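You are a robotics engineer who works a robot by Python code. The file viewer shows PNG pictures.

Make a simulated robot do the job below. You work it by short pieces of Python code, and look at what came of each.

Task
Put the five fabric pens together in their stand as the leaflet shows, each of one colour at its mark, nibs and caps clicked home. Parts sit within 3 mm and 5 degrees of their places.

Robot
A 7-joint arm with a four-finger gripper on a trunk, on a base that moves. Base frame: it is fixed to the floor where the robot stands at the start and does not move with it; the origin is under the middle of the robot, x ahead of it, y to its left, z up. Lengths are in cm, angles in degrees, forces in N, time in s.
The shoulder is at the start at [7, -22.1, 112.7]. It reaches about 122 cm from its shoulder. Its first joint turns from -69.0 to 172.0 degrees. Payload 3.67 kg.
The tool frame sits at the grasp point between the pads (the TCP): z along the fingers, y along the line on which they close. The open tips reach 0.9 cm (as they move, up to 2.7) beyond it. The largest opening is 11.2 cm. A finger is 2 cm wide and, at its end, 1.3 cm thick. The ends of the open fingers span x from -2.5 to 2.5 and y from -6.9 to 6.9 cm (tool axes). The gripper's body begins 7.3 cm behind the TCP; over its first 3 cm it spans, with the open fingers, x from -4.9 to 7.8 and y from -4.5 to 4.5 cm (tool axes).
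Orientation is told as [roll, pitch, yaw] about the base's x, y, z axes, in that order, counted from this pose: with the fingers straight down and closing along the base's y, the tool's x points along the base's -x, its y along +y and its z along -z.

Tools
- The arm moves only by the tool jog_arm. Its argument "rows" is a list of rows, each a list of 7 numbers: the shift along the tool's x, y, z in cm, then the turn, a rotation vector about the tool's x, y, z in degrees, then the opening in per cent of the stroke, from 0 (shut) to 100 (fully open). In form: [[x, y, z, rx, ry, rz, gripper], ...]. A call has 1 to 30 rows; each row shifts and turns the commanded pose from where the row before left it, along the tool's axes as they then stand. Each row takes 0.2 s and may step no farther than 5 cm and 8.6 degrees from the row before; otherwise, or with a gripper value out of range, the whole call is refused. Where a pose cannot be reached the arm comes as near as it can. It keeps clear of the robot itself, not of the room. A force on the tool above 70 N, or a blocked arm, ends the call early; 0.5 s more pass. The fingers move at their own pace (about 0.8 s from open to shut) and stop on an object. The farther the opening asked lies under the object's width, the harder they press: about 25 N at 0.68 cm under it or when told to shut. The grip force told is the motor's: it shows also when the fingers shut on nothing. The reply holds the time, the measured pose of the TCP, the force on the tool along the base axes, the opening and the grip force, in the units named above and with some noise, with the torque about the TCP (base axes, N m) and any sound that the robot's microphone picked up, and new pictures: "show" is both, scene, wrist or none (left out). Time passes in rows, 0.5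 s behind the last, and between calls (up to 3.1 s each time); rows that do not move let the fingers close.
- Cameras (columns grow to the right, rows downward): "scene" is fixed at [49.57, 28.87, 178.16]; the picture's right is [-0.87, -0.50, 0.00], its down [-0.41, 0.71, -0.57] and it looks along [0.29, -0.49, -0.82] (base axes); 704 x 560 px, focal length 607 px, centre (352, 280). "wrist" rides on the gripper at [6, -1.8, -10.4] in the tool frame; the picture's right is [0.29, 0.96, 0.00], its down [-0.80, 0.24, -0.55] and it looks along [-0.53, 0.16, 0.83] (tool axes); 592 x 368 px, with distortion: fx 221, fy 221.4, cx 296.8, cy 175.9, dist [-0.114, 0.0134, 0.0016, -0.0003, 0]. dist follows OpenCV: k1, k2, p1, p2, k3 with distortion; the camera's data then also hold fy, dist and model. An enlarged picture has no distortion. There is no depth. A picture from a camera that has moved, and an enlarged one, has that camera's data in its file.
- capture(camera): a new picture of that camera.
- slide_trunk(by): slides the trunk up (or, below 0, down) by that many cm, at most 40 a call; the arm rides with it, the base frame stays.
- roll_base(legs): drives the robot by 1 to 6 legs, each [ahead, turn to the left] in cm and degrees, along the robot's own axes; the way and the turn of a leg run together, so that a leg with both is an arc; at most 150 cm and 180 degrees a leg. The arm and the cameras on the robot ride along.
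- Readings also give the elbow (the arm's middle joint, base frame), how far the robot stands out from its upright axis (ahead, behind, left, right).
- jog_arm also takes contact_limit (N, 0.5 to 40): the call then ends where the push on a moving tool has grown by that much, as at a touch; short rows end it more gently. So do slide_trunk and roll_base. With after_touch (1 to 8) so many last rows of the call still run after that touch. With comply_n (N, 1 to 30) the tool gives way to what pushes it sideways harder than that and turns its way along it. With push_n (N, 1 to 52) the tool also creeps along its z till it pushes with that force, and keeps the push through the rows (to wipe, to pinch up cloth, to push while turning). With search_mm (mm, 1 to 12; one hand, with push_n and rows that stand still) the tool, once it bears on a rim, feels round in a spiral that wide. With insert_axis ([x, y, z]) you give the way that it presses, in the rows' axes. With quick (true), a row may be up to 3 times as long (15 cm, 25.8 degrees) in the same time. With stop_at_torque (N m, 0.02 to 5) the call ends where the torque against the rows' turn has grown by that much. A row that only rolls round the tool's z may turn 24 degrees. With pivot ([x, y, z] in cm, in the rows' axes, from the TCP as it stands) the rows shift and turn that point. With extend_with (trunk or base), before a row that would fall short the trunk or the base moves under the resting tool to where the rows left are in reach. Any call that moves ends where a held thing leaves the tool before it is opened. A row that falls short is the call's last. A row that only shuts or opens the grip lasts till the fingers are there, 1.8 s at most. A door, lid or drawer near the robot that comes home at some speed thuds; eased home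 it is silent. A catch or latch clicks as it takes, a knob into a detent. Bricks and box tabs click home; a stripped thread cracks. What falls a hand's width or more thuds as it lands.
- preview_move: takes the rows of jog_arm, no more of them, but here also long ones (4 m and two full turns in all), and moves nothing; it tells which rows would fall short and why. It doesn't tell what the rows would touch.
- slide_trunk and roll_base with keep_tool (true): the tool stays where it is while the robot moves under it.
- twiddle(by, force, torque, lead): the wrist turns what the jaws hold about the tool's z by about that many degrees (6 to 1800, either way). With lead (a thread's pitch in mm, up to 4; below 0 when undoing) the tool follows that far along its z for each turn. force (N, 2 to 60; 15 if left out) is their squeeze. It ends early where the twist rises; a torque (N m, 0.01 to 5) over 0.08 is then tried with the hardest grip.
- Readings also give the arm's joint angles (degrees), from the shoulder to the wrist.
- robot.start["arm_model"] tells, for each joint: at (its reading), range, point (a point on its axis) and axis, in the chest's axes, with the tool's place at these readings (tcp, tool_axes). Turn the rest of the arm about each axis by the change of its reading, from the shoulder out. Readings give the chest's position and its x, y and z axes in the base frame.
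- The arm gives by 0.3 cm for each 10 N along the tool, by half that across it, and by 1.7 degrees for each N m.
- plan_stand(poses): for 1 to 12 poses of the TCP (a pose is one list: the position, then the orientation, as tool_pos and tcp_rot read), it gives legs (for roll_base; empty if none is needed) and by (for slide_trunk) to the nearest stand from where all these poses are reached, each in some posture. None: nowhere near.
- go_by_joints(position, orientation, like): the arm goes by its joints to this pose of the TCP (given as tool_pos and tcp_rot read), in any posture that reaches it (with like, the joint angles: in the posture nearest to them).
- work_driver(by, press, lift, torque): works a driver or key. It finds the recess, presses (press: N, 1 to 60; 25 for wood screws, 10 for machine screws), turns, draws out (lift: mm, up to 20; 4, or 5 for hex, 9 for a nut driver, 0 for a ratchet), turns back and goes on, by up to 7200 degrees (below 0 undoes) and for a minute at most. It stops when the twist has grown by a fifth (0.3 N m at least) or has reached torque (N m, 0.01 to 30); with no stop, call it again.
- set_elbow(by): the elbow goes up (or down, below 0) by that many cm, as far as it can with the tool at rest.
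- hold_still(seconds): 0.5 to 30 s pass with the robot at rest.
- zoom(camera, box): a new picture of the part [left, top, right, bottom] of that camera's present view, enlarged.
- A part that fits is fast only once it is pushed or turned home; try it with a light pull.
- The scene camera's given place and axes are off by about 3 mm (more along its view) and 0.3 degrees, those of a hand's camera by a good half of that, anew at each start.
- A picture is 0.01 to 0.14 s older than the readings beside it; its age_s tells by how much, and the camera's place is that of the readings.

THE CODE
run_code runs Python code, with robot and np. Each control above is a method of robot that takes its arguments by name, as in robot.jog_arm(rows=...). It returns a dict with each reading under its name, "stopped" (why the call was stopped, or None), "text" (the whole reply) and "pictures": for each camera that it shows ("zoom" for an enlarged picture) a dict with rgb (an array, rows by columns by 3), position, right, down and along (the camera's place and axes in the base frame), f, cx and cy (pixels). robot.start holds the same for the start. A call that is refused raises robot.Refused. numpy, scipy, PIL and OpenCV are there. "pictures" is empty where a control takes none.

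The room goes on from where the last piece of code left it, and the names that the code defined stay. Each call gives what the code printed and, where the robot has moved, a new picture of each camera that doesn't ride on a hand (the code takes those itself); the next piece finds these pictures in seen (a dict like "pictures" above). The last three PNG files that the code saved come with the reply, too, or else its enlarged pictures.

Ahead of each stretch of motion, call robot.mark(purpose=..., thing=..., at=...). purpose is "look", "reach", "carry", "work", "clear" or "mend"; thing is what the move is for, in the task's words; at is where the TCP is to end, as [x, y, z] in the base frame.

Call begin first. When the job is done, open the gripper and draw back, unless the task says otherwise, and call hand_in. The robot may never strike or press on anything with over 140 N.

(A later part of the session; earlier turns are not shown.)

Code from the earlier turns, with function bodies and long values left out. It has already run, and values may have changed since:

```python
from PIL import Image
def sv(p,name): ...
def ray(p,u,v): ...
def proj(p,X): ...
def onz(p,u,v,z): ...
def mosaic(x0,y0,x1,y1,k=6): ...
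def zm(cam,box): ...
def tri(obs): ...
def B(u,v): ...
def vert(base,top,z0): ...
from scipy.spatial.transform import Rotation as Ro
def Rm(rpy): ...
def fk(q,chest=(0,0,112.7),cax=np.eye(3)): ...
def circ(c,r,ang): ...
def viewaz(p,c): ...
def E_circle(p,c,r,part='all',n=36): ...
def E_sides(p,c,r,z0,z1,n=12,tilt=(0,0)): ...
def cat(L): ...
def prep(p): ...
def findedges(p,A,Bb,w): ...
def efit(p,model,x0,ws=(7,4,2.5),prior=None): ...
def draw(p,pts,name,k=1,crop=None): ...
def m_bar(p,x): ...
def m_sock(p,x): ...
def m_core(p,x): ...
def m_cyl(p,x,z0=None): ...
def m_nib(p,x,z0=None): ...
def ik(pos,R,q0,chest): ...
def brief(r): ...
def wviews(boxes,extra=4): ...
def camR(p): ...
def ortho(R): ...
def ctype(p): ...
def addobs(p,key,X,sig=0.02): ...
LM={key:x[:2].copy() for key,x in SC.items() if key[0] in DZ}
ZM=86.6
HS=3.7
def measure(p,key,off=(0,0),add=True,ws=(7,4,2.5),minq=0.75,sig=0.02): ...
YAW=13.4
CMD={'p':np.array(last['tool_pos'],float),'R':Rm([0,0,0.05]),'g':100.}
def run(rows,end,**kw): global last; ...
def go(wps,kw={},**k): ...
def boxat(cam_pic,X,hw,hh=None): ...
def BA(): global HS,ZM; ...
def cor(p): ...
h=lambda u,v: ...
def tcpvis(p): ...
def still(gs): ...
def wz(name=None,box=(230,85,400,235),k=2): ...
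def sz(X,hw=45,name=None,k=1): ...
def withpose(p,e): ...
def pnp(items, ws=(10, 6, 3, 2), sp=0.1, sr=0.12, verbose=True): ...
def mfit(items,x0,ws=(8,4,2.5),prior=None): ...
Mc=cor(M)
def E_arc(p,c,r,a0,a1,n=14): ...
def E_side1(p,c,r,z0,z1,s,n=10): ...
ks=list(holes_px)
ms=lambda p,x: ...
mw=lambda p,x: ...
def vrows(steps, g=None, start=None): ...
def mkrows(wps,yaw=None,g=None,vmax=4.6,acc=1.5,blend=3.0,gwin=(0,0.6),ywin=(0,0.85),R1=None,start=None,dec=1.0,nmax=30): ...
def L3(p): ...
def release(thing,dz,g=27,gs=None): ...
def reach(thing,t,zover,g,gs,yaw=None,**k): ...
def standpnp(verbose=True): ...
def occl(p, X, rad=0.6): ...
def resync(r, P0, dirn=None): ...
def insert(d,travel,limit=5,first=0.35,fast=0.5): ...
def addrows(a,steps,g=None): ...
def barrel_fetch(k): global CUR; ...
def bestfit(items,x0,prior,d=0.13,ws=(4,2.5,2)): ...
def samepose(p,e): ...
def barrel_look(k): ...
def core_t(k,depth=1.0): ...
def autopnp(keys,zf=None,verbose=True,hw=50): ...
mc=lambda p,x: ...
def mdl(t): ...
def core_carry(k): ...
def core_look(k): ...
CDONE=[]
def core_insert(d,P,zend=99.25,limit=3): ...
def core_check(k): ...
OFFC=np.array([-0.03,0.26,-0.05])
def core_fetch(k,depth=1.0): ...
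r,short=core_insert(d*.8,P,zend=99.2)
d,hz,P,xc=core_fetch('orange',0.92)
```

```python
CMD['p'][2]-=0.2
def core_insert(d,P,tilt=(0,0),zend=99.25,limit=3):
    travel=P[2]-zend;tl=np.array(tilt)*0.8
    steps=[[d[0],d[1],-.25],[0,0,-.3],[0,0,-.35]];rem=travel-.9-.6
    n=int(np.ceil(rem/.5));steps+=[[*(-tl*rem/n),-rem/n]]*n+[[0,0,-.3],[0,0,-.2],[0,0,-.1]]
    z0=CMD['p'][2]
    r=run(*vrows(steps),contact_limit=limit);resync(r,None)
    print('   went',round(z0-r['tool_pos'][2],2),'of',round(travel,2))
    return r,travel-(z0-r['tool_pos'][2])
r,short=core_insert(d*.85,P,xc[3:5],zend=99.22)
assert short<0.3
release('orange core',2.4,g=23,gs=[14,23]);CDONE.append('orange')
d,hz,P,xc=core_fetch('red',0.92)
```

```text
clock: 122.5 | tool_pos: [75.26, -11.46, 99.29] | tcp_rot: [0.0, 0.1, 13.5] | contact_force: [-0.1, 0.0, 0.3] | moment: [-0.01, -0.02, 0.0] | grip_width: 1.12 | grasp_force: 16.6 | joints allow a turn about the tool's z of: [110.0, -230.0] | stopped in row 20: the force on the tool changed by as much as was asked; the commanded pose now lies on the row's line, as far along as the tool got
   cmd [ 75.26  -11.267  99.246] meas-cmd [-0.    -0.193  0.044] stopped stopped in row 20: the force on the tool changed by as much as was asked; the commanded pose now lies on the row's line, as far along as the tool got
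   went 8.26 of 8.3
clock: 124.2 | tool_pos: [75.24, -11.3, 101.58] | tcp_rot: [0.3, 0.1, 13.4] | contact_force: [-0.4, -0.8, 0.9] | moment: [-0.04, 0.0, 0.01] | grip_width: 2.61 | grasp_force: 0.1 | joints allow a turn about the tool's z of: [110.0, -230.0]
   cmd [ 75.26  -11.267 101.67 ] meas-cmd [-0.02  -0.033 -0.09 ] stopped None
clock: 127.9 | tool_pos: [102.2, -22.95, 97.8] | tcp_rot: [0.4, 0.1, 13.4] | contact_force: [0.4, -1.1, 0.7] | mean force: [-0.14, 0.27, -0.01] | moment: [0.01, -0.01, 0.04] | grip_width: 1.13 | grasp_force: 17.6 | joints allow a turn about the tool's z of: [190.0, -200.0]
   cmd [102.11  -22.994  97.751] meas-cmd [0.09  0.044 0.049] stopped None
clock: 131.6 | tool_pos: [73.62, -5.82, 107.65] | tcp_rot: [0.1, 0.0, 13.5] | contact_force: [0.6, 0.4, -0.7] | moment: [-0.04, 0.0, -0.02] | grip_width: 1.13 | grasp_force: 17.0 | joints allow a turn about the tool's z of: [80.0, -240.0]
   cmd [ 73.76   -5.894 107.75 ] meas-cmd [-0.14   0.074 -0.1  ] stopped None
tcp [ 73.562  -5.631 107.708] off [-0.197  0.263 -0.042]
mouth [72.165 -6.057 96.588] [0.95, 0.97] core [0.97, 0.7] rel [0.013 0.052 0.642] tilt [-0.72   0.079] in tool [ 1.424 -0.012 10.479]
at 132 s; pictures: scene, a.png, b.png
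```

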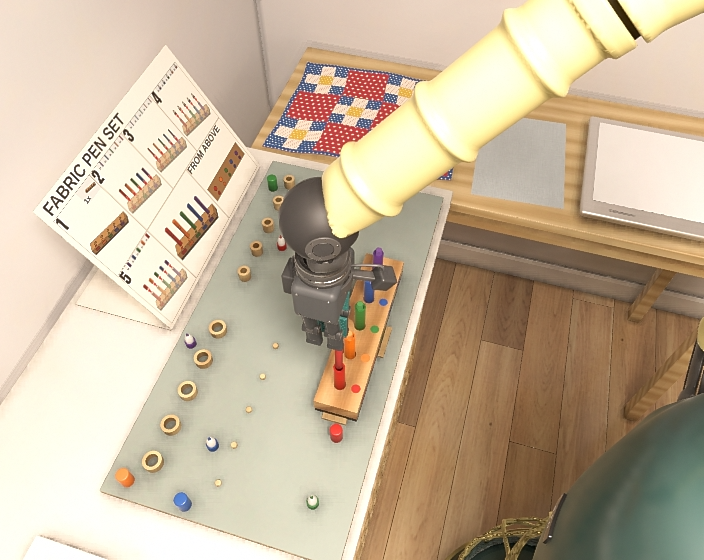

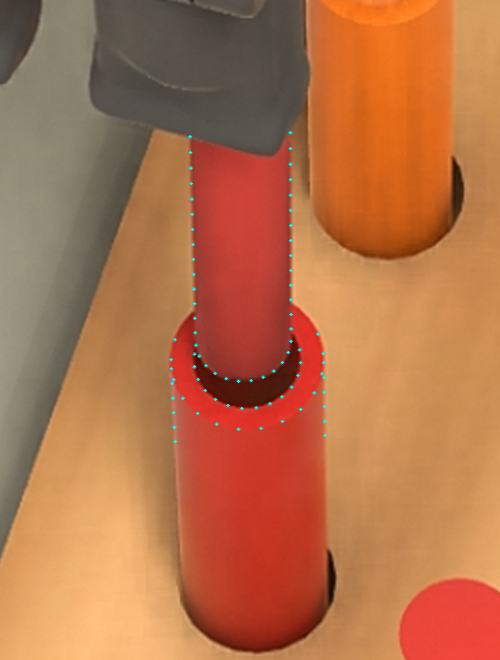

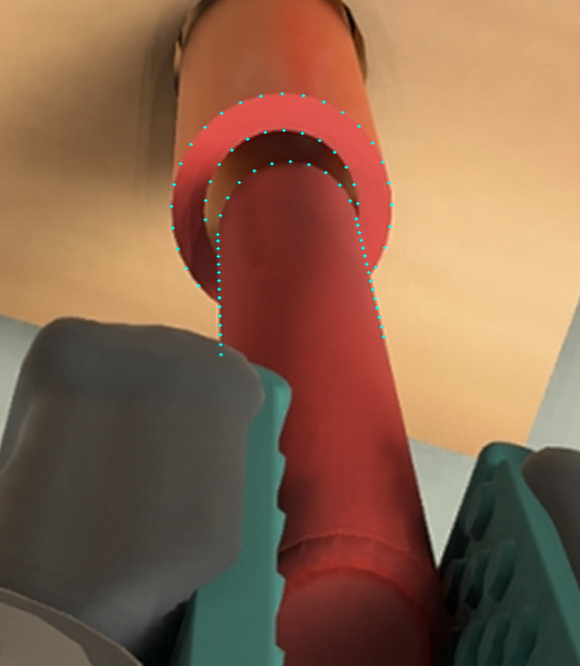

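```python
r,short=core_insert(d*.8,P,xc[3:5],zend=99.25)
assert short<0.35
release('red core',2.6,g=23,gs=[14,23]);CDONE.append('red')
w=robot.capture(camera='wrist')['pictures']['wrist'];draw(w,[],'a.png',k=2)
ims=[]
for k in ['orange','red','purple']:
    s=sz(np.r_[LM['nib',k],ZM+1.5],20);ims.append(s['rgb'])
Image.fromarray(np.hstack(ims)).save('b.png')
print({k:v for k,v in LM.items() if k[0] in('nib','cap')})
```

```text
clock: 136.0 | tool_pos: [73.56, -6.01, 99.31] | tcp_rot: [0.2, -0.1, 13.5] | contact_force: [-0.2, 0.3, 1.7] | moment: [0.0, 0.02, -0.02] | grip_width: 1.13 | grasp_force: 16.6 | joints allow a turn about the tool's z of: [90.0, -240.0]
   cmd [73.819 -5.943 99.292] meas-cmd [-0.259 -0.067  0.018] stopped None
   went 8.44 of 8.46
clock: 137.9 | tool_pos: [73.73, -5.84, 101.78] | tcp_rot: [0.2, 0.0, 13.5] | contact_force: [0.3, -0.6, -0.7] | moment: [-0.01, -0.05, 0.02] | grip_width: 2.61 | grasp_force: 0.0 | joints allow a turn about the tool's z of: [90.0, -240.0]
   cmd [ 73.819  -5.943 101.892] meas-cmd [-0.089  0.103 -0.112] stopped None
{('cap', 'green'): array([107.424, -38.321]), ('cap', 'purple'): array([ 87.191, -25.095]), ('cap', 'red'): array([68.99 ,  0.393]), ('cap', 'blue'): array([82.785, 20.266]), ('cap', 'orange'): array([92.347, 21.807]), ('nib', 'orange'): array([ 91.646, -48.06 ]), ('nib', 'red'): array([ 97.214, -26.425]), ('nib', 'purple'): array([98.866, -1.18 ]), ('nib', 'blue'): array([84.65 , 11.205]), ('nib', 'green'): array([66.799, 10.718])}
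at 138 s; pictures: scene, a.png
```

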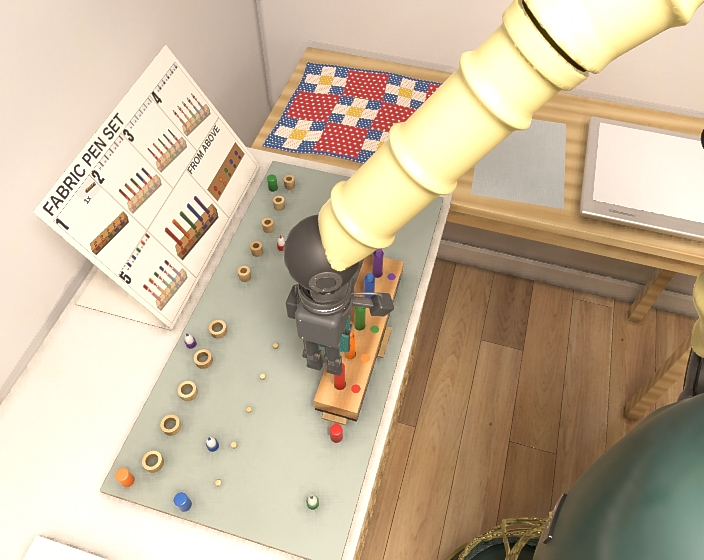

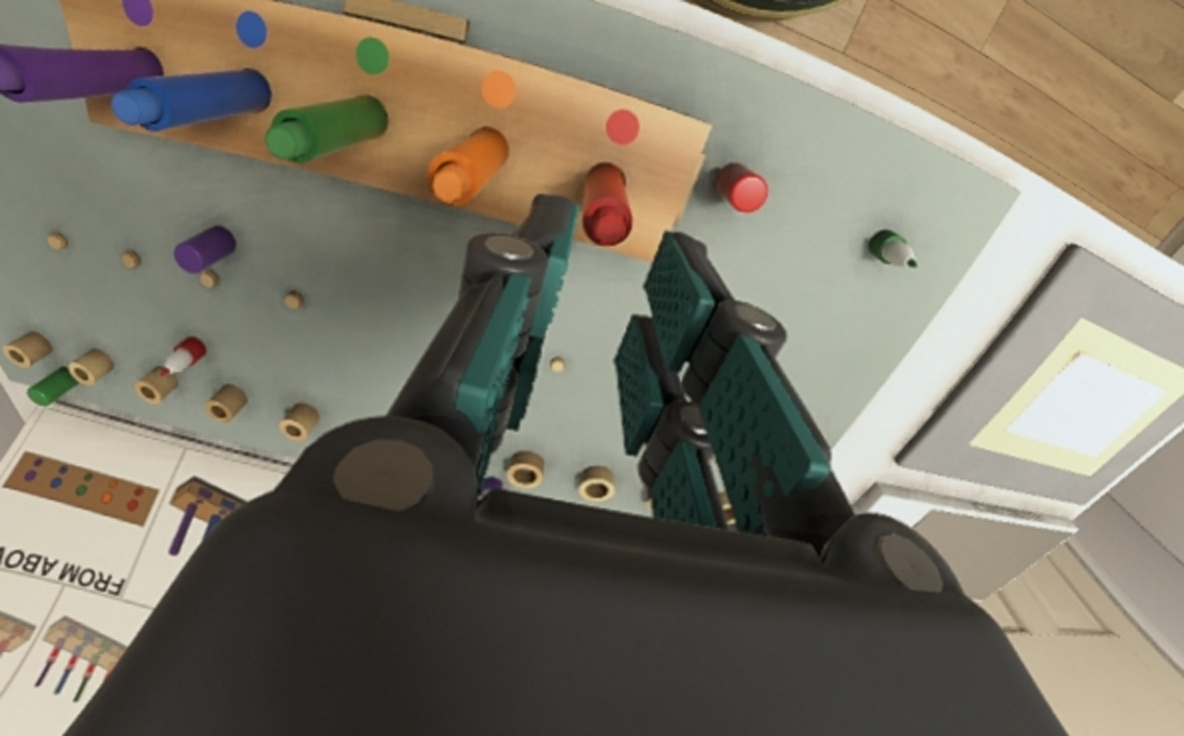

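View /workdir/runs/start0/b.png

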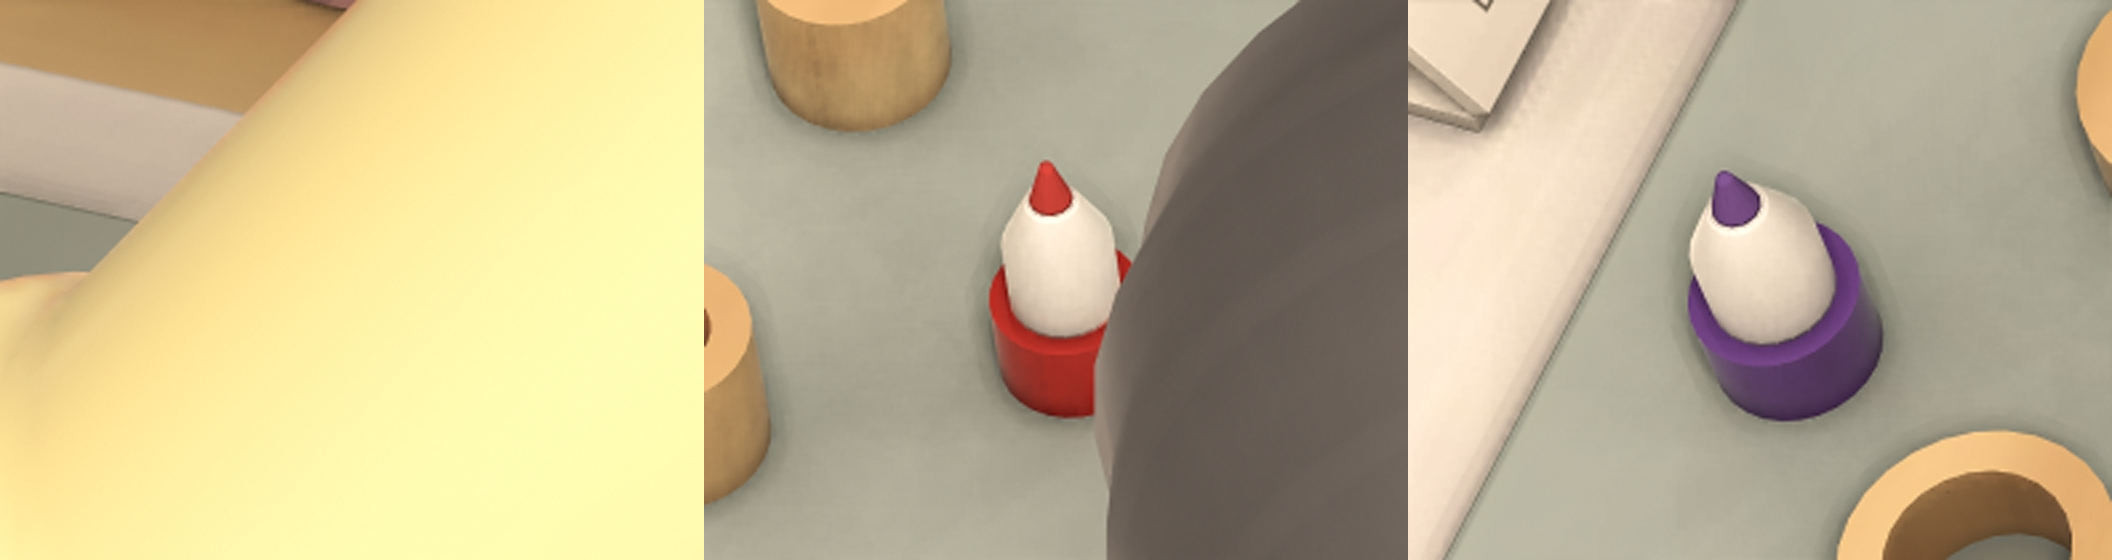

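```python
pegs=[onz(Mc,*px,ZM+.45)[:2] for px in [(1461,331),(1406,461),(1350,597),(1289,742),(1224,896),B(1083,333),B(1006,519),B(923,716),B(834,928),B(739,1156)]]
cs=[onz(Mc,*px,ZM+HS)[:2] for px in [(1628,680),(1852,732),B(1573,738),B(1312,665)]]
def obstacles(skip):
    O=[]
    for k in ks:
        O+=[(LM['bsock',k],1.45,'bsock'),(LM['csock',k],1.11,'csock')]
        if ('cap',k)!=skip: O.append((LM['cap',k],.98,'cap'))
    O+=[(p,.5,'peg') for p in pegs]
    for i in range(4):
        for t in np.linspace(0,1,60): O.append((cs[i]*(1-t)+cs[(i+1)%4]*t,0,'stand'))
    return O
def clear(key,yaw,opn,cx=0,th=1.35,nopeg=False):
    a=np.radians(yaw);e1=np.array([np.cos(a),np.sin(a)]);e2=np.array([-e1[1],e1[0]]);c=LM[key]+cx*e1;best=(9,'')
    for p,r,n in obstacles(key):
        if nopeg and n=='peg': continue
        x,y=abs((p-c)@e1),abs((p-c)@e2)
        dd=np.hypot(max(x-2.55,0),max(y-opn/2-th,0.6-y,0))-r
        if dd<best[0]: best=(round(dd,2),n)
    return best
for key in [(t,k) for t in('nib','cap') for k in ks]:
    print(key,[(y,)+clear(key,y,2.9,nopeg=key[0]=='cap') for y in(-77,-60,-45,-30,-15,0,13.4,30,45,60,75)])
```

```text
('nib', 'purple') [(-77, np.float64(-0.78), 'bsock'), (-60, np.float64(-0.78), 'bsock'), (-45, np.float64(-0.21), 'bsock'), (-30, np.float64(0.11), 'bsock'), (-15, np.float64(0.16), 'bsock'), (0, np.float64(-0.1), 'bsock'), (13.4, np.float64(-0.54), 'bsock'), (30, np.float64(-1.02), 'bsock'), (45, np.float64(-0.46), 'bsock'), (60, np.float64(-0.14), 'bsock'), (75, np.float64(-0.1), 'bsock')]
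('nib', 'blue') [(-77, np.float64(-0.19), 'peg'), (-60, np.float64(-0.02), 'peg'), (-45, np.float64(-0.11), 'peg'), (-30, np.float64(-0.42), 'peg'), (-15, np.float64(-0.5), 'peg'), (0, np.float64(-0.25), 'peg'), (13.4, np.float64(0.07), 'peg'), (30, np.float64(0.4), 'peg'), (45, np.float64(0.14), 'peg'), (60, np.float64(-0.17), 'peg'), (75, np.float64(-0.5), 'peg')]
('nib', 'green') [(-77, np.float64(7.03), 'cap'), (-60, np.float64(6.52), 'cap'), (-45, np.float64(5.98), 'cap'), (-30, np.float64(5.79), 'cap'), (-15, np.float64(5.99), 'cap'), (0, np.float64(6.54), 'cap'), (13.4, np.float64(6.77), 'cap'), (30, np.float64(6.29), 'cap'), (45, np.float64(5.86), 'cap'), (60, np.float64(5.82), 'cap'), (75, np.float64(6.16), 'cap')]
('nib', 'orange') [(-77, np.float64(1.57), 'peg'), (-60, np.float64(1.8), 'peg'), (-45, np.float64(2.35), 'peg'), (-30, np.float64(2.53), 'peg'), (-15, np.float64(2.32), 'peg'), (0, np.float64(1.76), 'peg'), (13.4, np.float64(1.55), 'peg'), (30, np.float64(2.03), 'peg'), (45, np.float64(2.6), 'peg'), (60, np.float64(2.83), 'peg'), (75, np.float64(2.57), 'peg')]
('nib', 'red') [(-77, np.float64(0.16), 'csock'), (-60, np.float64(0.71), 'csock'), (-45, np.float64(0.86), 'csock'), (-30, np.float64(0.69), 'csock'), (-15, np.float64(0.2), 'csock'), (0, np.float64(-0.1), 'csock'), (13.4, np.float64(0.43), 'csock'), (30, np.float64(0.7), 'csock'), (45, np.float64(1.18), 'csock'), (60, np.float64(0.94), 'csock'), (75, np.float64(0.45), 'csock')]
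('cap', 'purple') [(-77, np.float64(4.23), 'stand'), (-60, np.float64(3.66), 'stand'), (-45, np.float64(3.34), 'stand'), (-30, np.float64(3.28), 'stand'), (-15, np.float64(3.48), 'stand'), (0, np.float64(3.92), 'stand'), (13.4, np.float64(4.49), 'stand'), (30, np.float64(3.82), 'stand'), (45, np.float64(3.42), 'stand'), (60, np.float64(3.27), 'stand'), (75, np.float64(3.38), 'stand')]
('cap', 'blue') [(-77, np.float64(3.21), 'bsock'), (-60, np.float64(3.08), 'bsock'), (-45, np.float64(3.45), 'bsock'), (-30, np.float64(4.09), 'bsock'), (-15, np.float64(4.3), 'bsock'), (0, np.float64(3.92), 'bsock'), (13.4, np.float64(3.36), 'bsock'), (30, np.float64(3.06), 'bsock'), (45, np.float64(3.27), 'bsock'), (60, np.float64(3.84), 'bsock'), (75, np.float64(4.04), 'bsock')]
('cap', 'green') [(-77, np.float64(-0.91), 'csock'), (-60, np.float64(-0.56), 'csock'), (-45, np.float64(-0.49), 'csock'), (-30, np.float64(-0.66), 'csock'), (-15, np.float64(-1.05), 'csock'), (0, np.float64(-1.1), 'csock'), (13.4, np.float64(-0.65), 'csock'), (30, np.float64(-0.31), 'csock'), (45, np.float64(-0.15), 'csock'), (60, np.float64(-0.41), 'csock'), (75, np.float64(-0.8), 'csock')]
('cap', 'orange') [(-77, np.float64(-0.48), 'bsock'), (-60, np.float64(-0.83), 'bsock'), (-45, np.float64(-0.27), 'bsock'), (-30, np.float64(0.02), 'bsock'), (-15, np.float64(0.03), 'bsock'), (0, np.float64(-0.26), 'bsock'), (13.4, np.float64(-0.75), 'bsock'), (30, np.float64(-0.59), 'bsock'), (45, np.float64(-0.02), 'bsock'), (60, np.float64(0.28), 'bsock'), (75, np.float64(0.28), 'bsock')]
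('cap', 'red') [(-77, np.float64(0.64), 'stand'), (-60, np.float64(0.01), 'stand'), (-45, np.float64(0.0), 'stand'), (-30, np.float64(0.0), 'stand'), (-15, np.float64(0.0), 'stand'), (0, np.float64(0.0), 'stand'), (13.4, np.float64(0.41), 'stand'), (30, np.float64(0.0), 'stand'), (45, np.float64(0.0), 'stand'), (60, np.float64(0.0), 'stand'), (75, np.float64(0.0), 'stand')]
at 138 s; pictures: none, as the robot has not moved
```

```python
OFFN=np.array([-0.1,0.22,-0.07])
def axes(yaw): a=np.radians(yaw);return np.array([np.cos(a),np.sin(a)]),np.array([-np.sin(a),np.cos(a)])
CUR='purple';yw=-22
t=np.r_[LM['nib','purple']+0.12*axes(yw)[0],ZM+2.2+2.62]-OFFN
robot.mark(purpose='reach',thing='purple nib',at=L3([t[0],t[1],89.9]))
run(*addrows(mkrows([[t[0],t[1],99],t+[0,0,.3]],g=26,yaw=yw,blend=[(8,4)],ywin=(0.1,0.8)),[[0,0,-.2],[0,0,-.1]]))
o,P,R,pp=autopnp([('bsock',k) for k in ks]+[('csock',k) for k in ks]+[('nib','blue'),('cap','blue'),('cap','orange')])
fw=samepose(wz(),o[0]);x,q=mfit([(fw,mdl('nib'))],LM['nib','purple'],ws=(8,4,2));print(x,q,x-LM['nib','purple'],'in tool',R.T@(np.r_[x,ZM]-P))
draw(fw,mdl('nib')(fw,x)[0],'a.png',k=2);s=sz(t+[0,0,-3],45,'b.png')
```

```text
clock: 140.8 | tool_pos: [98.93, -1.46, 91.93] | tcp_rot: [-0.1, -0.1, -22.0] | contact_force: [-0.4, -0.6, 0.4] | moment: [0.0, 0.0, 0.03] | grip_width: 2.95 | grasp_force: 0.2 | joints allow a turn about the tool's z of: [50.0, -250.0]
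   cmd [99.077 -1.445 91.911] meas-cmd [-0.147 -0.015  0.019] stopped None
['bsock:pur', 'bsock:blu', 'bsock:red', 'csock:blu', 'csock:gre', 'csock:red']
pnp e [-0.071 -0.09   0.114 -0.016  0.031  0.057] med 0.19 inl 277 / 300 | tcp [98.857 -1.196 91.927] off [-0.22   0.249  0.016] rot err [-0.206  0.1    0.136]
[98.859 -1.185] [0.87] [-0.006 -0.005] in tool [0.001 0.031 4.906]
at 141 s; pictures: scene, a.png, b.png
```

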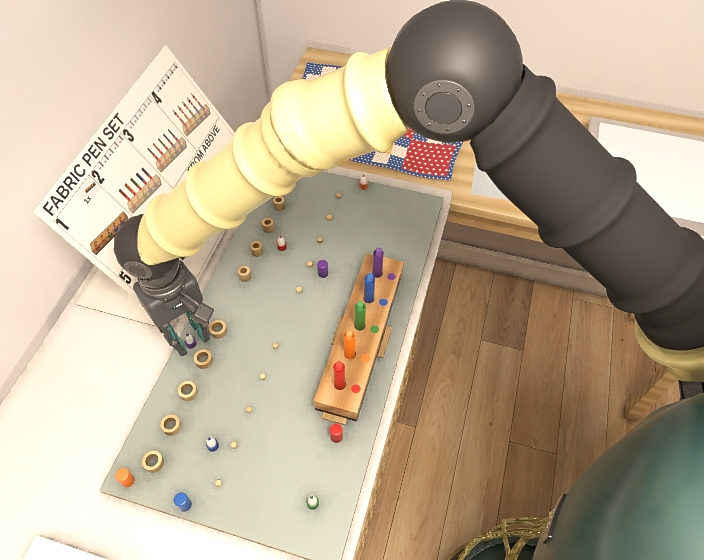

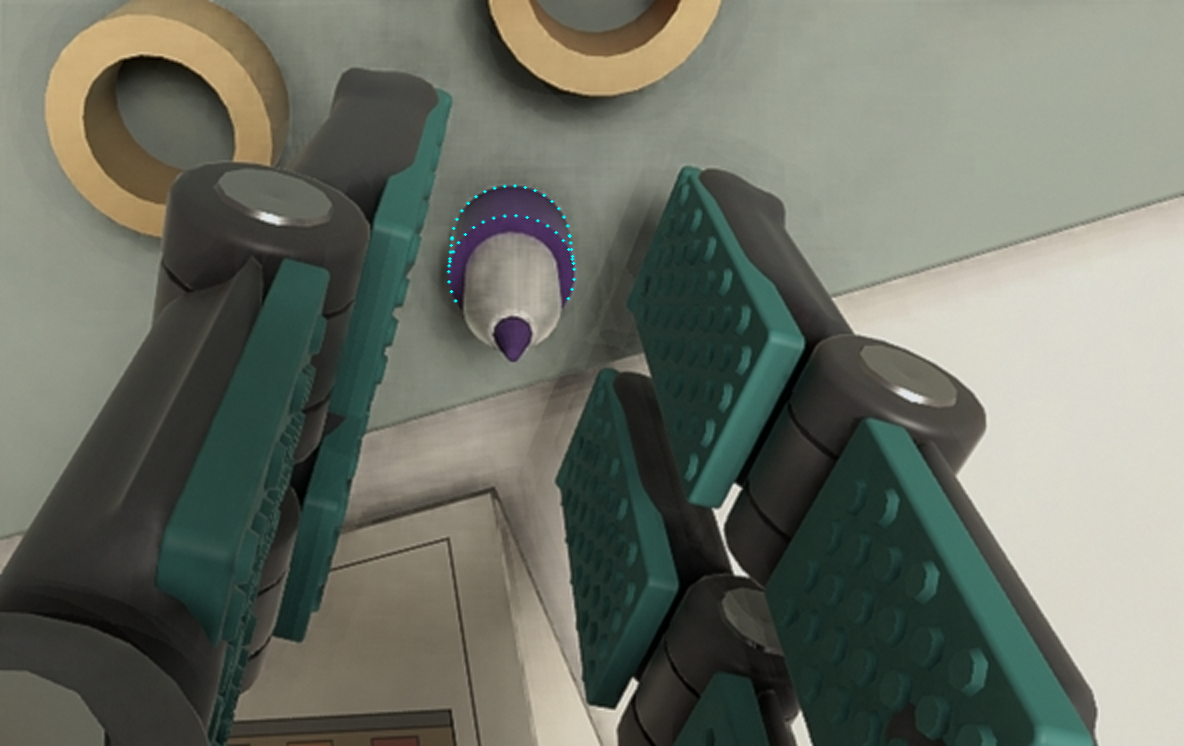

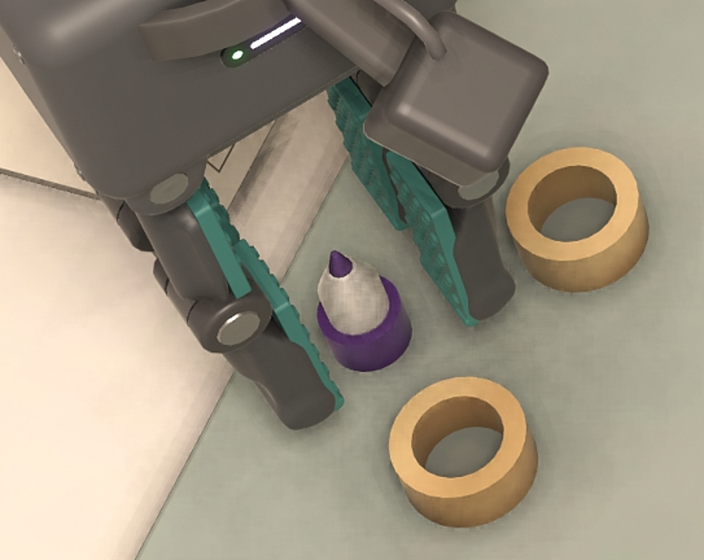

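```python
def grab(dxy,dz,gs=(16,6,0),limit=None):
    n=max(2,int(np.ceil(dz/0.8)));fr=np.diff(np.sin(np.linspace(0,np.pi/2,n+1)))
    steps=[[*(np.array(dxy) if i==0 else (0,0)),-dz*f] for i,f in enumerate(fr)]
    rows,end=vrows(steps);rows+=still(list(gs)+[gs[-1]]);end['g']=gs[-1]
    return run(rows,end,**({'contact_limit':limit} if limit else {}))
r=grab(0.05*axes(yw)[0],P[2]-89.92)
def pens_scene(kk):
    out={}
    for k in kk:
        s=sz(np.r_[LM['hole',k],ZM+8],45);prep(s);s=cor(s)
        mb=lambda p,x:cat([E_arc(p,[x[0],x[1],96.55],.89,-110,110,20),E_sides(p,[x[0],x[1],96.55],.89,94.5,96.4,8)])
        xb,qb=mfit([(s,mb)],LM['stop',k],ws=(5,3,2))
        mt=lambda p,x:cat([E_circle(p,x,.555,'far'),E_sides(p,x,.555,96.7,x[2]-.1,6),E_arc(p,[x[0],x[1],96.55],.6,-60,60,8)])
        xt,qt=mfit([(s,mt)],np.r_[xb,97.55],ws=(6,3,2),prior=[.05,.05,.3])
        print(k,'mouth-hole',xb-LM['hole',k],qb,'core-mouth',xt[:2]-xb,xt[2],qt);LM['stop',k]=xb;LM['ctop',k]=xt[:2]
    draw(s,np.vstack([mb(s,xb)[0],mt(s,xt)[0]]),'b.png')
pens_scene(ks)
fw=wz('a.png')
```

```text
clock: 143.0 | tool_pos: [99.12, -1.36, 89.94] | tcp_rot: [0.0, 0.0, -21.9] | contact_force: [-0.5, 0.7, 0.5] | mean force: [-0.12, -0.07, 0.3] | moment: [0.03, 0.0, 0.01] | grip_width: 1.4 | grasp_force: 25.1 | joints allow a turn about the tool's z of: [50.0, -250.0]
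   cmd [99.123 -1.464 89.904] meas-cmd [-0.003  0.104  0.036] stopped None
purple mouth-hole [0.002 0.052] [0.69] core-mouth [-0.067 -0.019] 97.49421472014326 [0.84]
blue mouth-hole [ 0.007 -0.047] [1.0] core-mouth [-0.02   0.017] 97.48688729083267 [1.0]
green mouth-hole [-0.033  0.028] [0.94] core-mouth [0.039 0.038] 97.4315962181053 [0.84]
orange mouth-hole [0.064 0.061] [0.97] core-mouth [0.023 0.008] 97.3199021329722 [0.82]
red mouth-hole [ 0.067 -0.017] [0.86] core-mouth [ 0.012 -0.037] 97.30977099352056 [0.79]
at 143 s; pictures: scene, b.png, a.png
```

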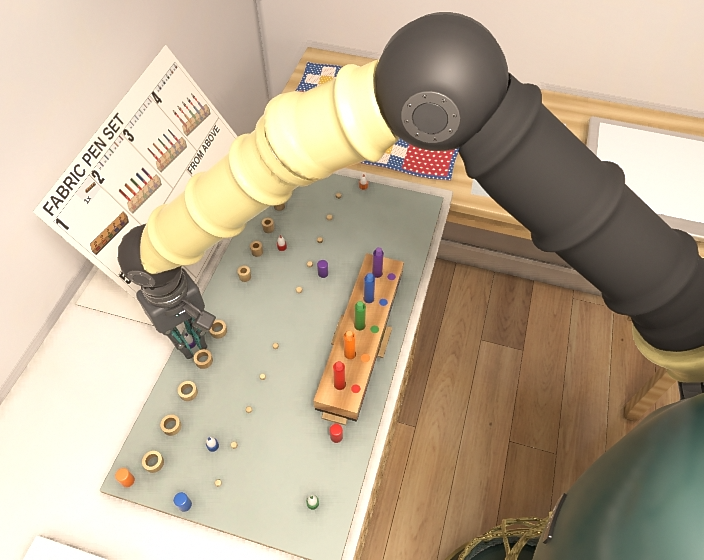

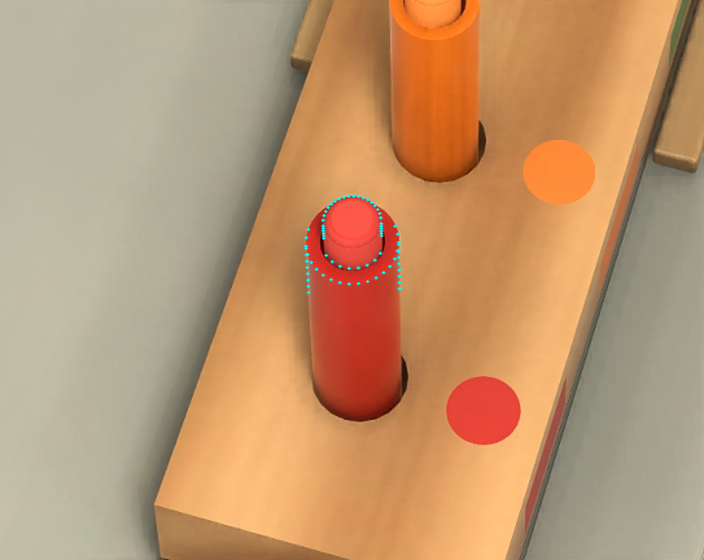

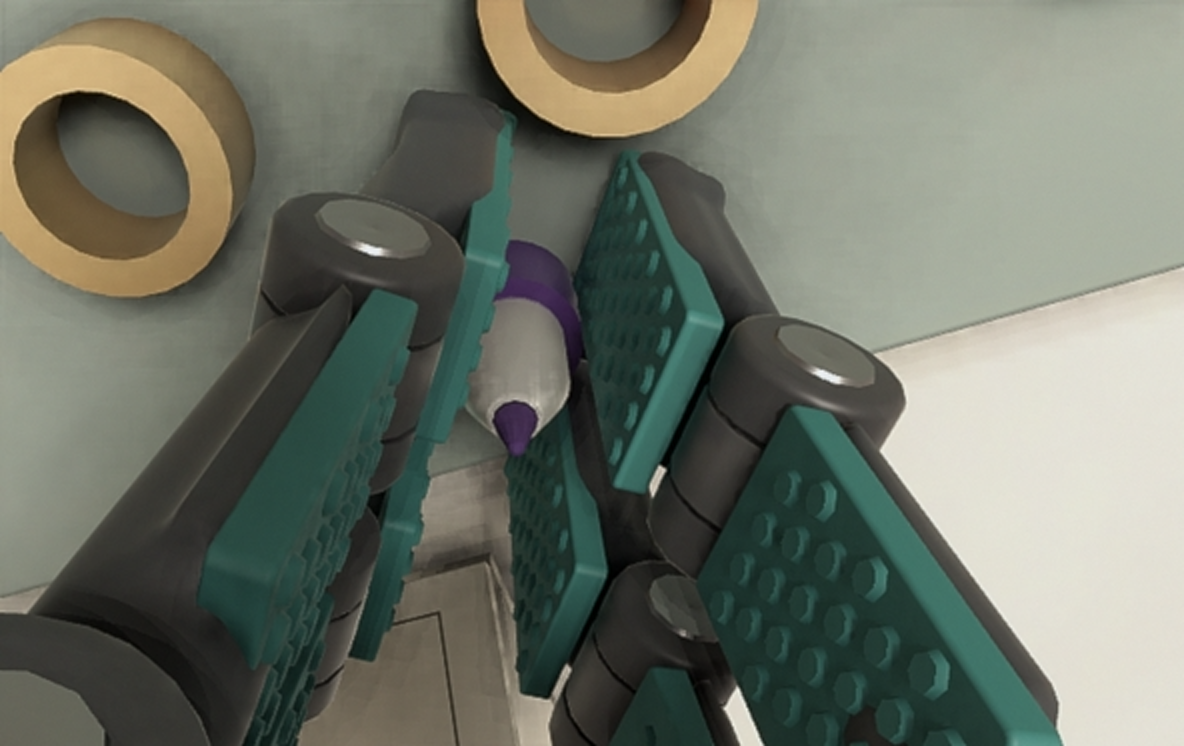

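```python
OFFS=np.array([-0.17,0.2,-0.02])
def top_carry(thing,xy,zh,zfin,yaw=YAW,lift=3.0,zvia=None):
    robot.mark(purpose='carry',thing=thing,at=L3([*xy,zfin]))
    t=np.r_[xy,zh]-OFFS;p0=CMD['p'];zv=zvia or zh+1.5
    run(*addrows(mkrows([[p0[0],p0[1],zv],t+[0,0,2.8],t+[0,0,.4]],blend=[(zv-p0[2]-lift,7),(5,1.5)],yaw=yaw,ywin=(0.2,0.8)),[[0,0,-.25],[0,0,-.15]]))
top_carry('purple nib',LM['ctop','purple'],101.2,99.45)
fw=wz('a.png');s=sz(np.r_[LM['stop','purple'],98],45,'b.png',k=2)
```

```text
clock: 146.8 | tool_pos: [77.42, -28.11, 101.29] | tcp_rot: [0.2, 0.1, 13.7] | contact_force: [-0.4, 0.0, 0.3] | moment: [0.01, 0.02, 0.02] | grip_width: 1.4 | grasp_force: 24.9 | joints allow a turn about the tool's z of: [160.0, -210.0]
   cmd [ 77.546 -28.029 101.22 ] meas-cmd [-0.126 -0.081  0.07 ] stopped None
at 147 s; pictures: scene, a.png, b.png
```

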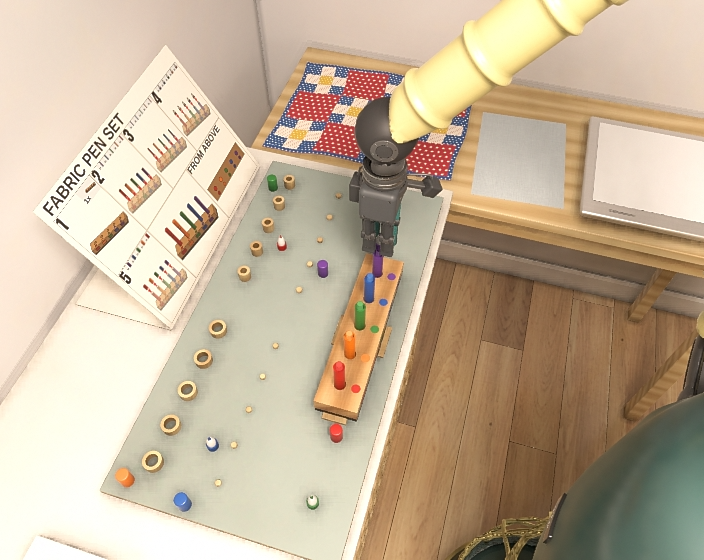

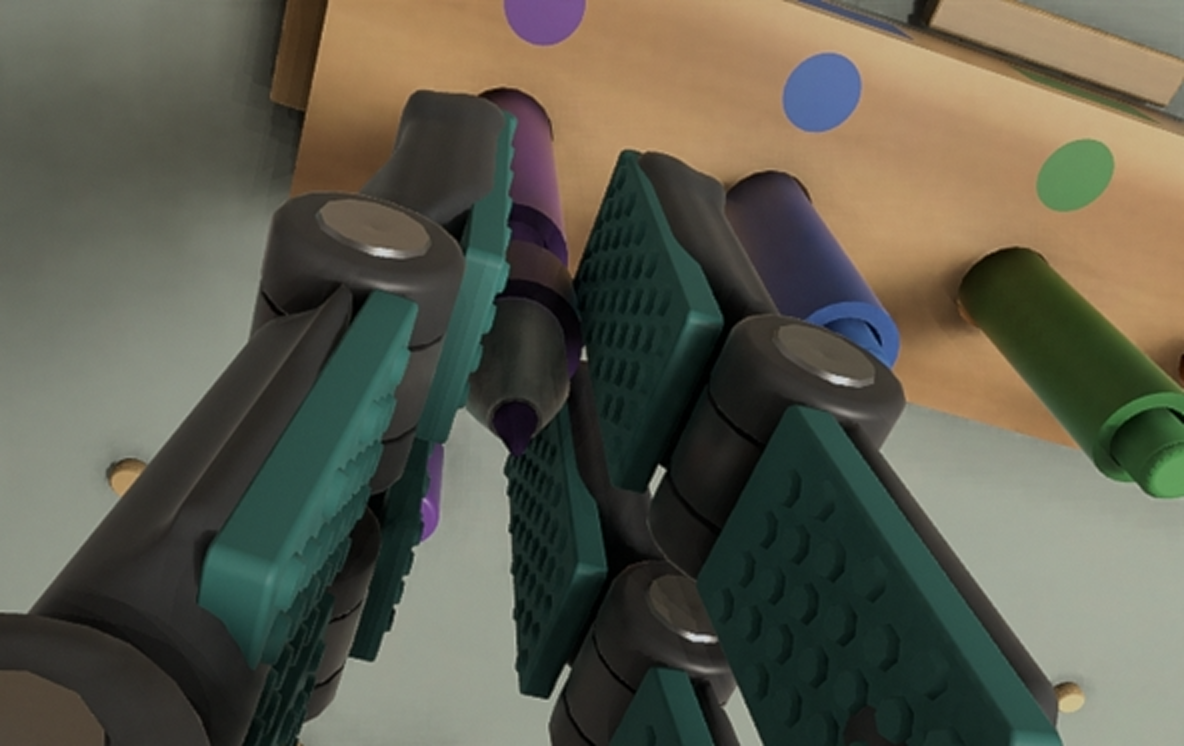

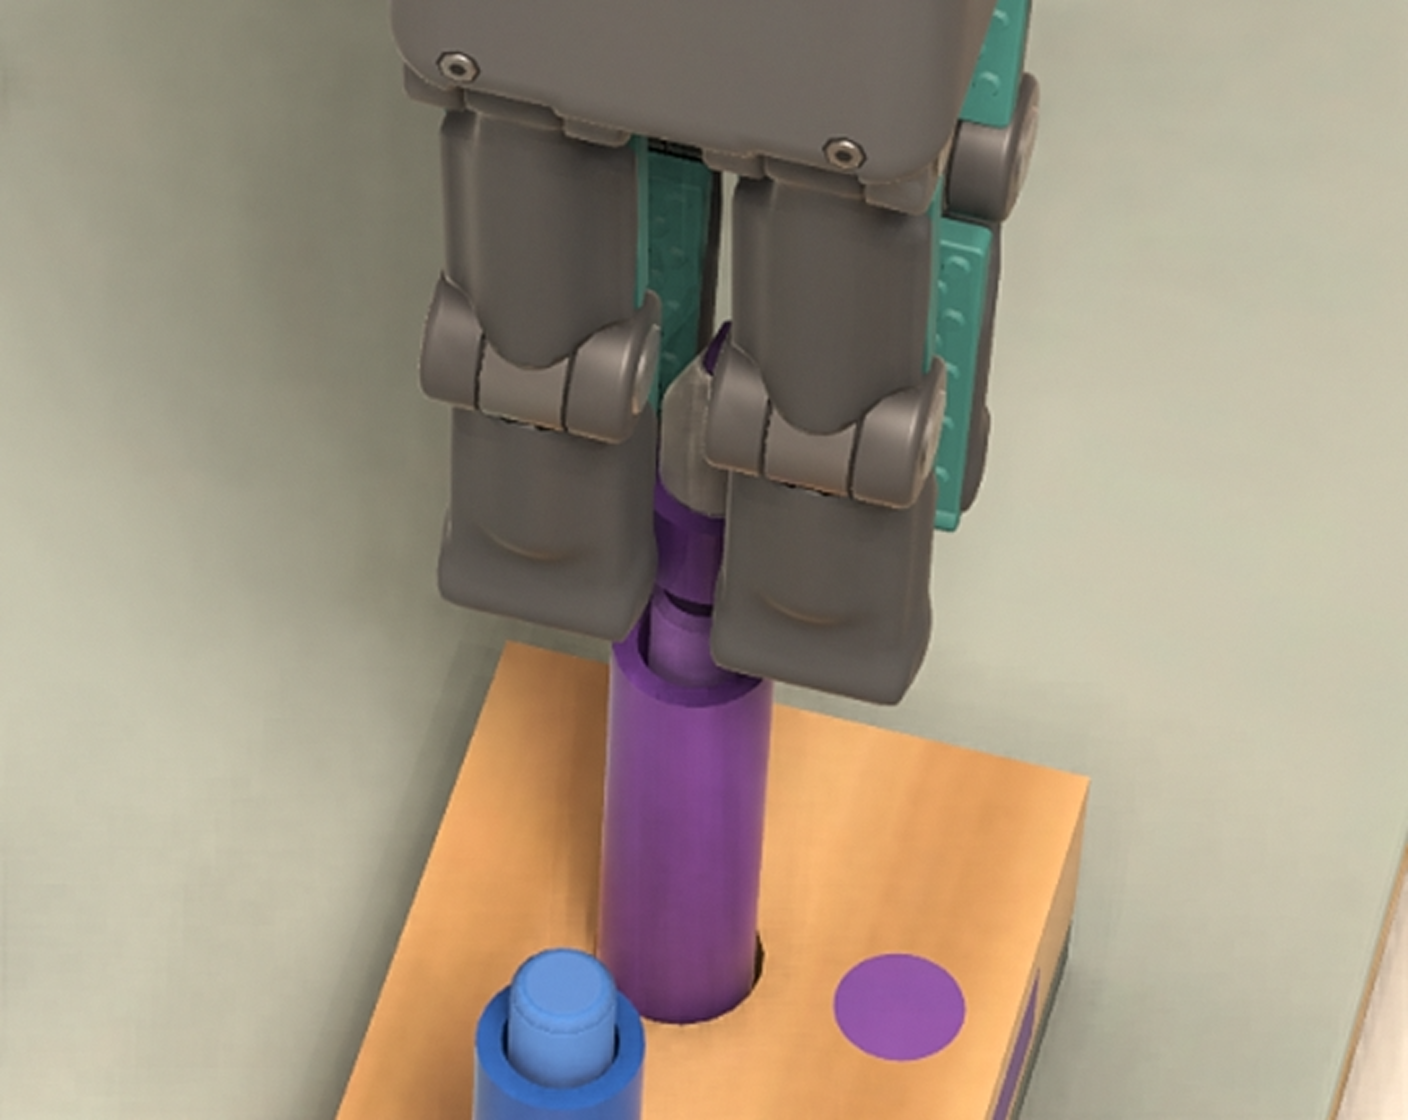

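```python
_mdl3=mdl
NDONE=[]
def mdl(t):
    if t=='stop': return lambda p,x:cat([E_arc(p,[x[0],x[1],96.55],.895,-100,100,24),E_sides(p,[x[0],x[1],96.55],.895,93.5,96.4,6)])
    return _mdl3(t)
def nib_look(k,zb=2.88):
    o,P,R,pp=autopnp([('dot',j) for j in ks if j!='orange']+[('stop',j) for j in ks if j!=k]+[('nib',j) for j in('orange','green') if j not in NDONE and j!=k]+[('cap','red')],verbose=False)
    print('tcp',P,'off',P-CMD['p'],'rot',Ro.from_matrix(R@CMD['R'].T).as_rotvec(degrees=True))
    w=robot.capture(camera='wrist')['pictures']['wrist']
    fw=samepose(zm('wrist',boxat(w,P+R@[0,0,2.5],50)),o[0])
    mn=lambda p,x:cat([E_arc(p,x,.895,-70,5),E_arc(p,x+[0,0,1.2],.895,-70,10),E_arc(p,x+[0,0,1.2],.69,-70,15)])
    x,q=bestfit([(fw,mn)],P+R@[-.03,-.02,zb],prior=[.3,.3,.03],d=.07,ws=(6,4,2.5))
    mr=lambda p,x:cat([E_arc(p,[x[0],x[1],96.55],.895,-80,-5),E_side1(p,[x[0],x[1],96.55],.895,93,96.4,-1)])
    xr,qr=mfit([(fw,mr)],LM['stop',k],ws=(6,4,2.5),prior=[.1,.1])
    tgt=LM['ctop',k]+(xr-LM['stop',k])*0.7
    print('nib',q,'in tool',R.T@(x-P),'rim shift',xr-LM['stop',k],qr,'nib rel core',x[:2]-tgt,'over rim',x[2]-96.55)
    draw(fw,np.vstack([mn(fw,x)[0],mr(fw,xr)[0]]),'a.png',k=2)
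    return tgt-x[:2],x[2]-96.55
d,hz=nib_look('purple')
```

```text
tcp [ 77.304 -27.902 101.17 ] off [-0.242  0.127 -0.05 ] rot [0.07  0.029 0.38 ]
nib [0.62] in tool [ 0.034 -0.005  2.722] rim shift [ 0.009 -0.002] [0.96] nib rel core [-0.112 -0.082] over rim 1.898218933096743
at 147 s; pictures: a.png
```

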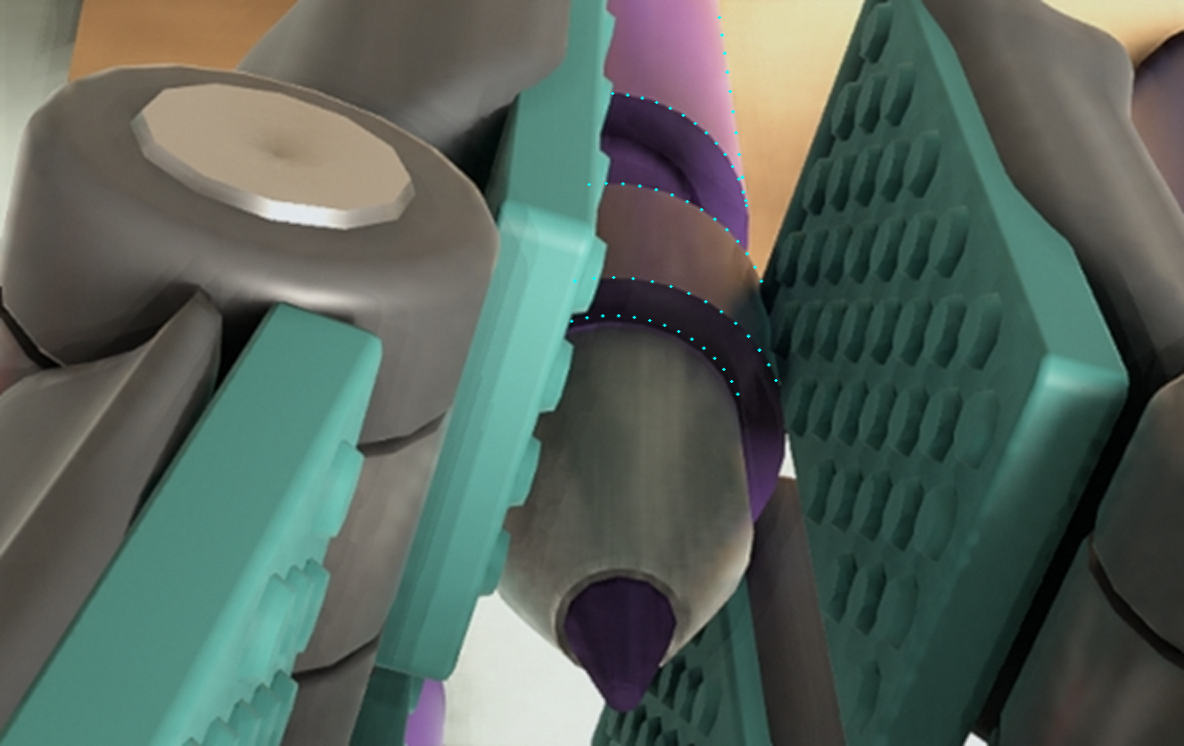

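```python
steps=[[.08,.07,-.3],[0,0,-.3],[0,0,-.3],[0,0,-.25],[0,0,-.2],[0,0,-.15],[0,0,-.1],[0,0,-.1],[0,0,-.1],[0,0,-.1],[0,0,-.1]]
z0=CMD['p'][2]
r=run(*vrows(steps),contact_limit=4);resync(r,None);print('went',z0-r['tool_pos'][2])
fw=wz('a.png',box=(255,110,355,190));s=sz(np.r_[LM['stop','purple'],97],45,'b.png',k=2)
```

```text
clock: 149.7 | tool_pos: [77.52, -28.15, 99.4] | tcp_rot: [0.2, 0.1, 13.7] | contact_force: [0.1, 0.1, -1.1] | moment: [-0.01, -0.01, 0.0] | grip_width: 1.4 | grasp_force: 24.7 | joints allow a turn about the tool's z of: [160.0, -210.0] | heard: snap | stopped in row 11: the force on the tool changed by as much as was asked; the commanded pose now lies on the row's line, as far along as the tool got
   cmd [ 77.626 -27.959  99.22 ] meas-cmd [-0.106 -0.191  0.18 ] stopped stopped in row 11: the force on the tool changed by as much as was asked; the commanded pose now lies on the row's line, as far along as the tool got
went 1.8199999999999932
at 150 s; pictures: scene, a.png, b.png
```

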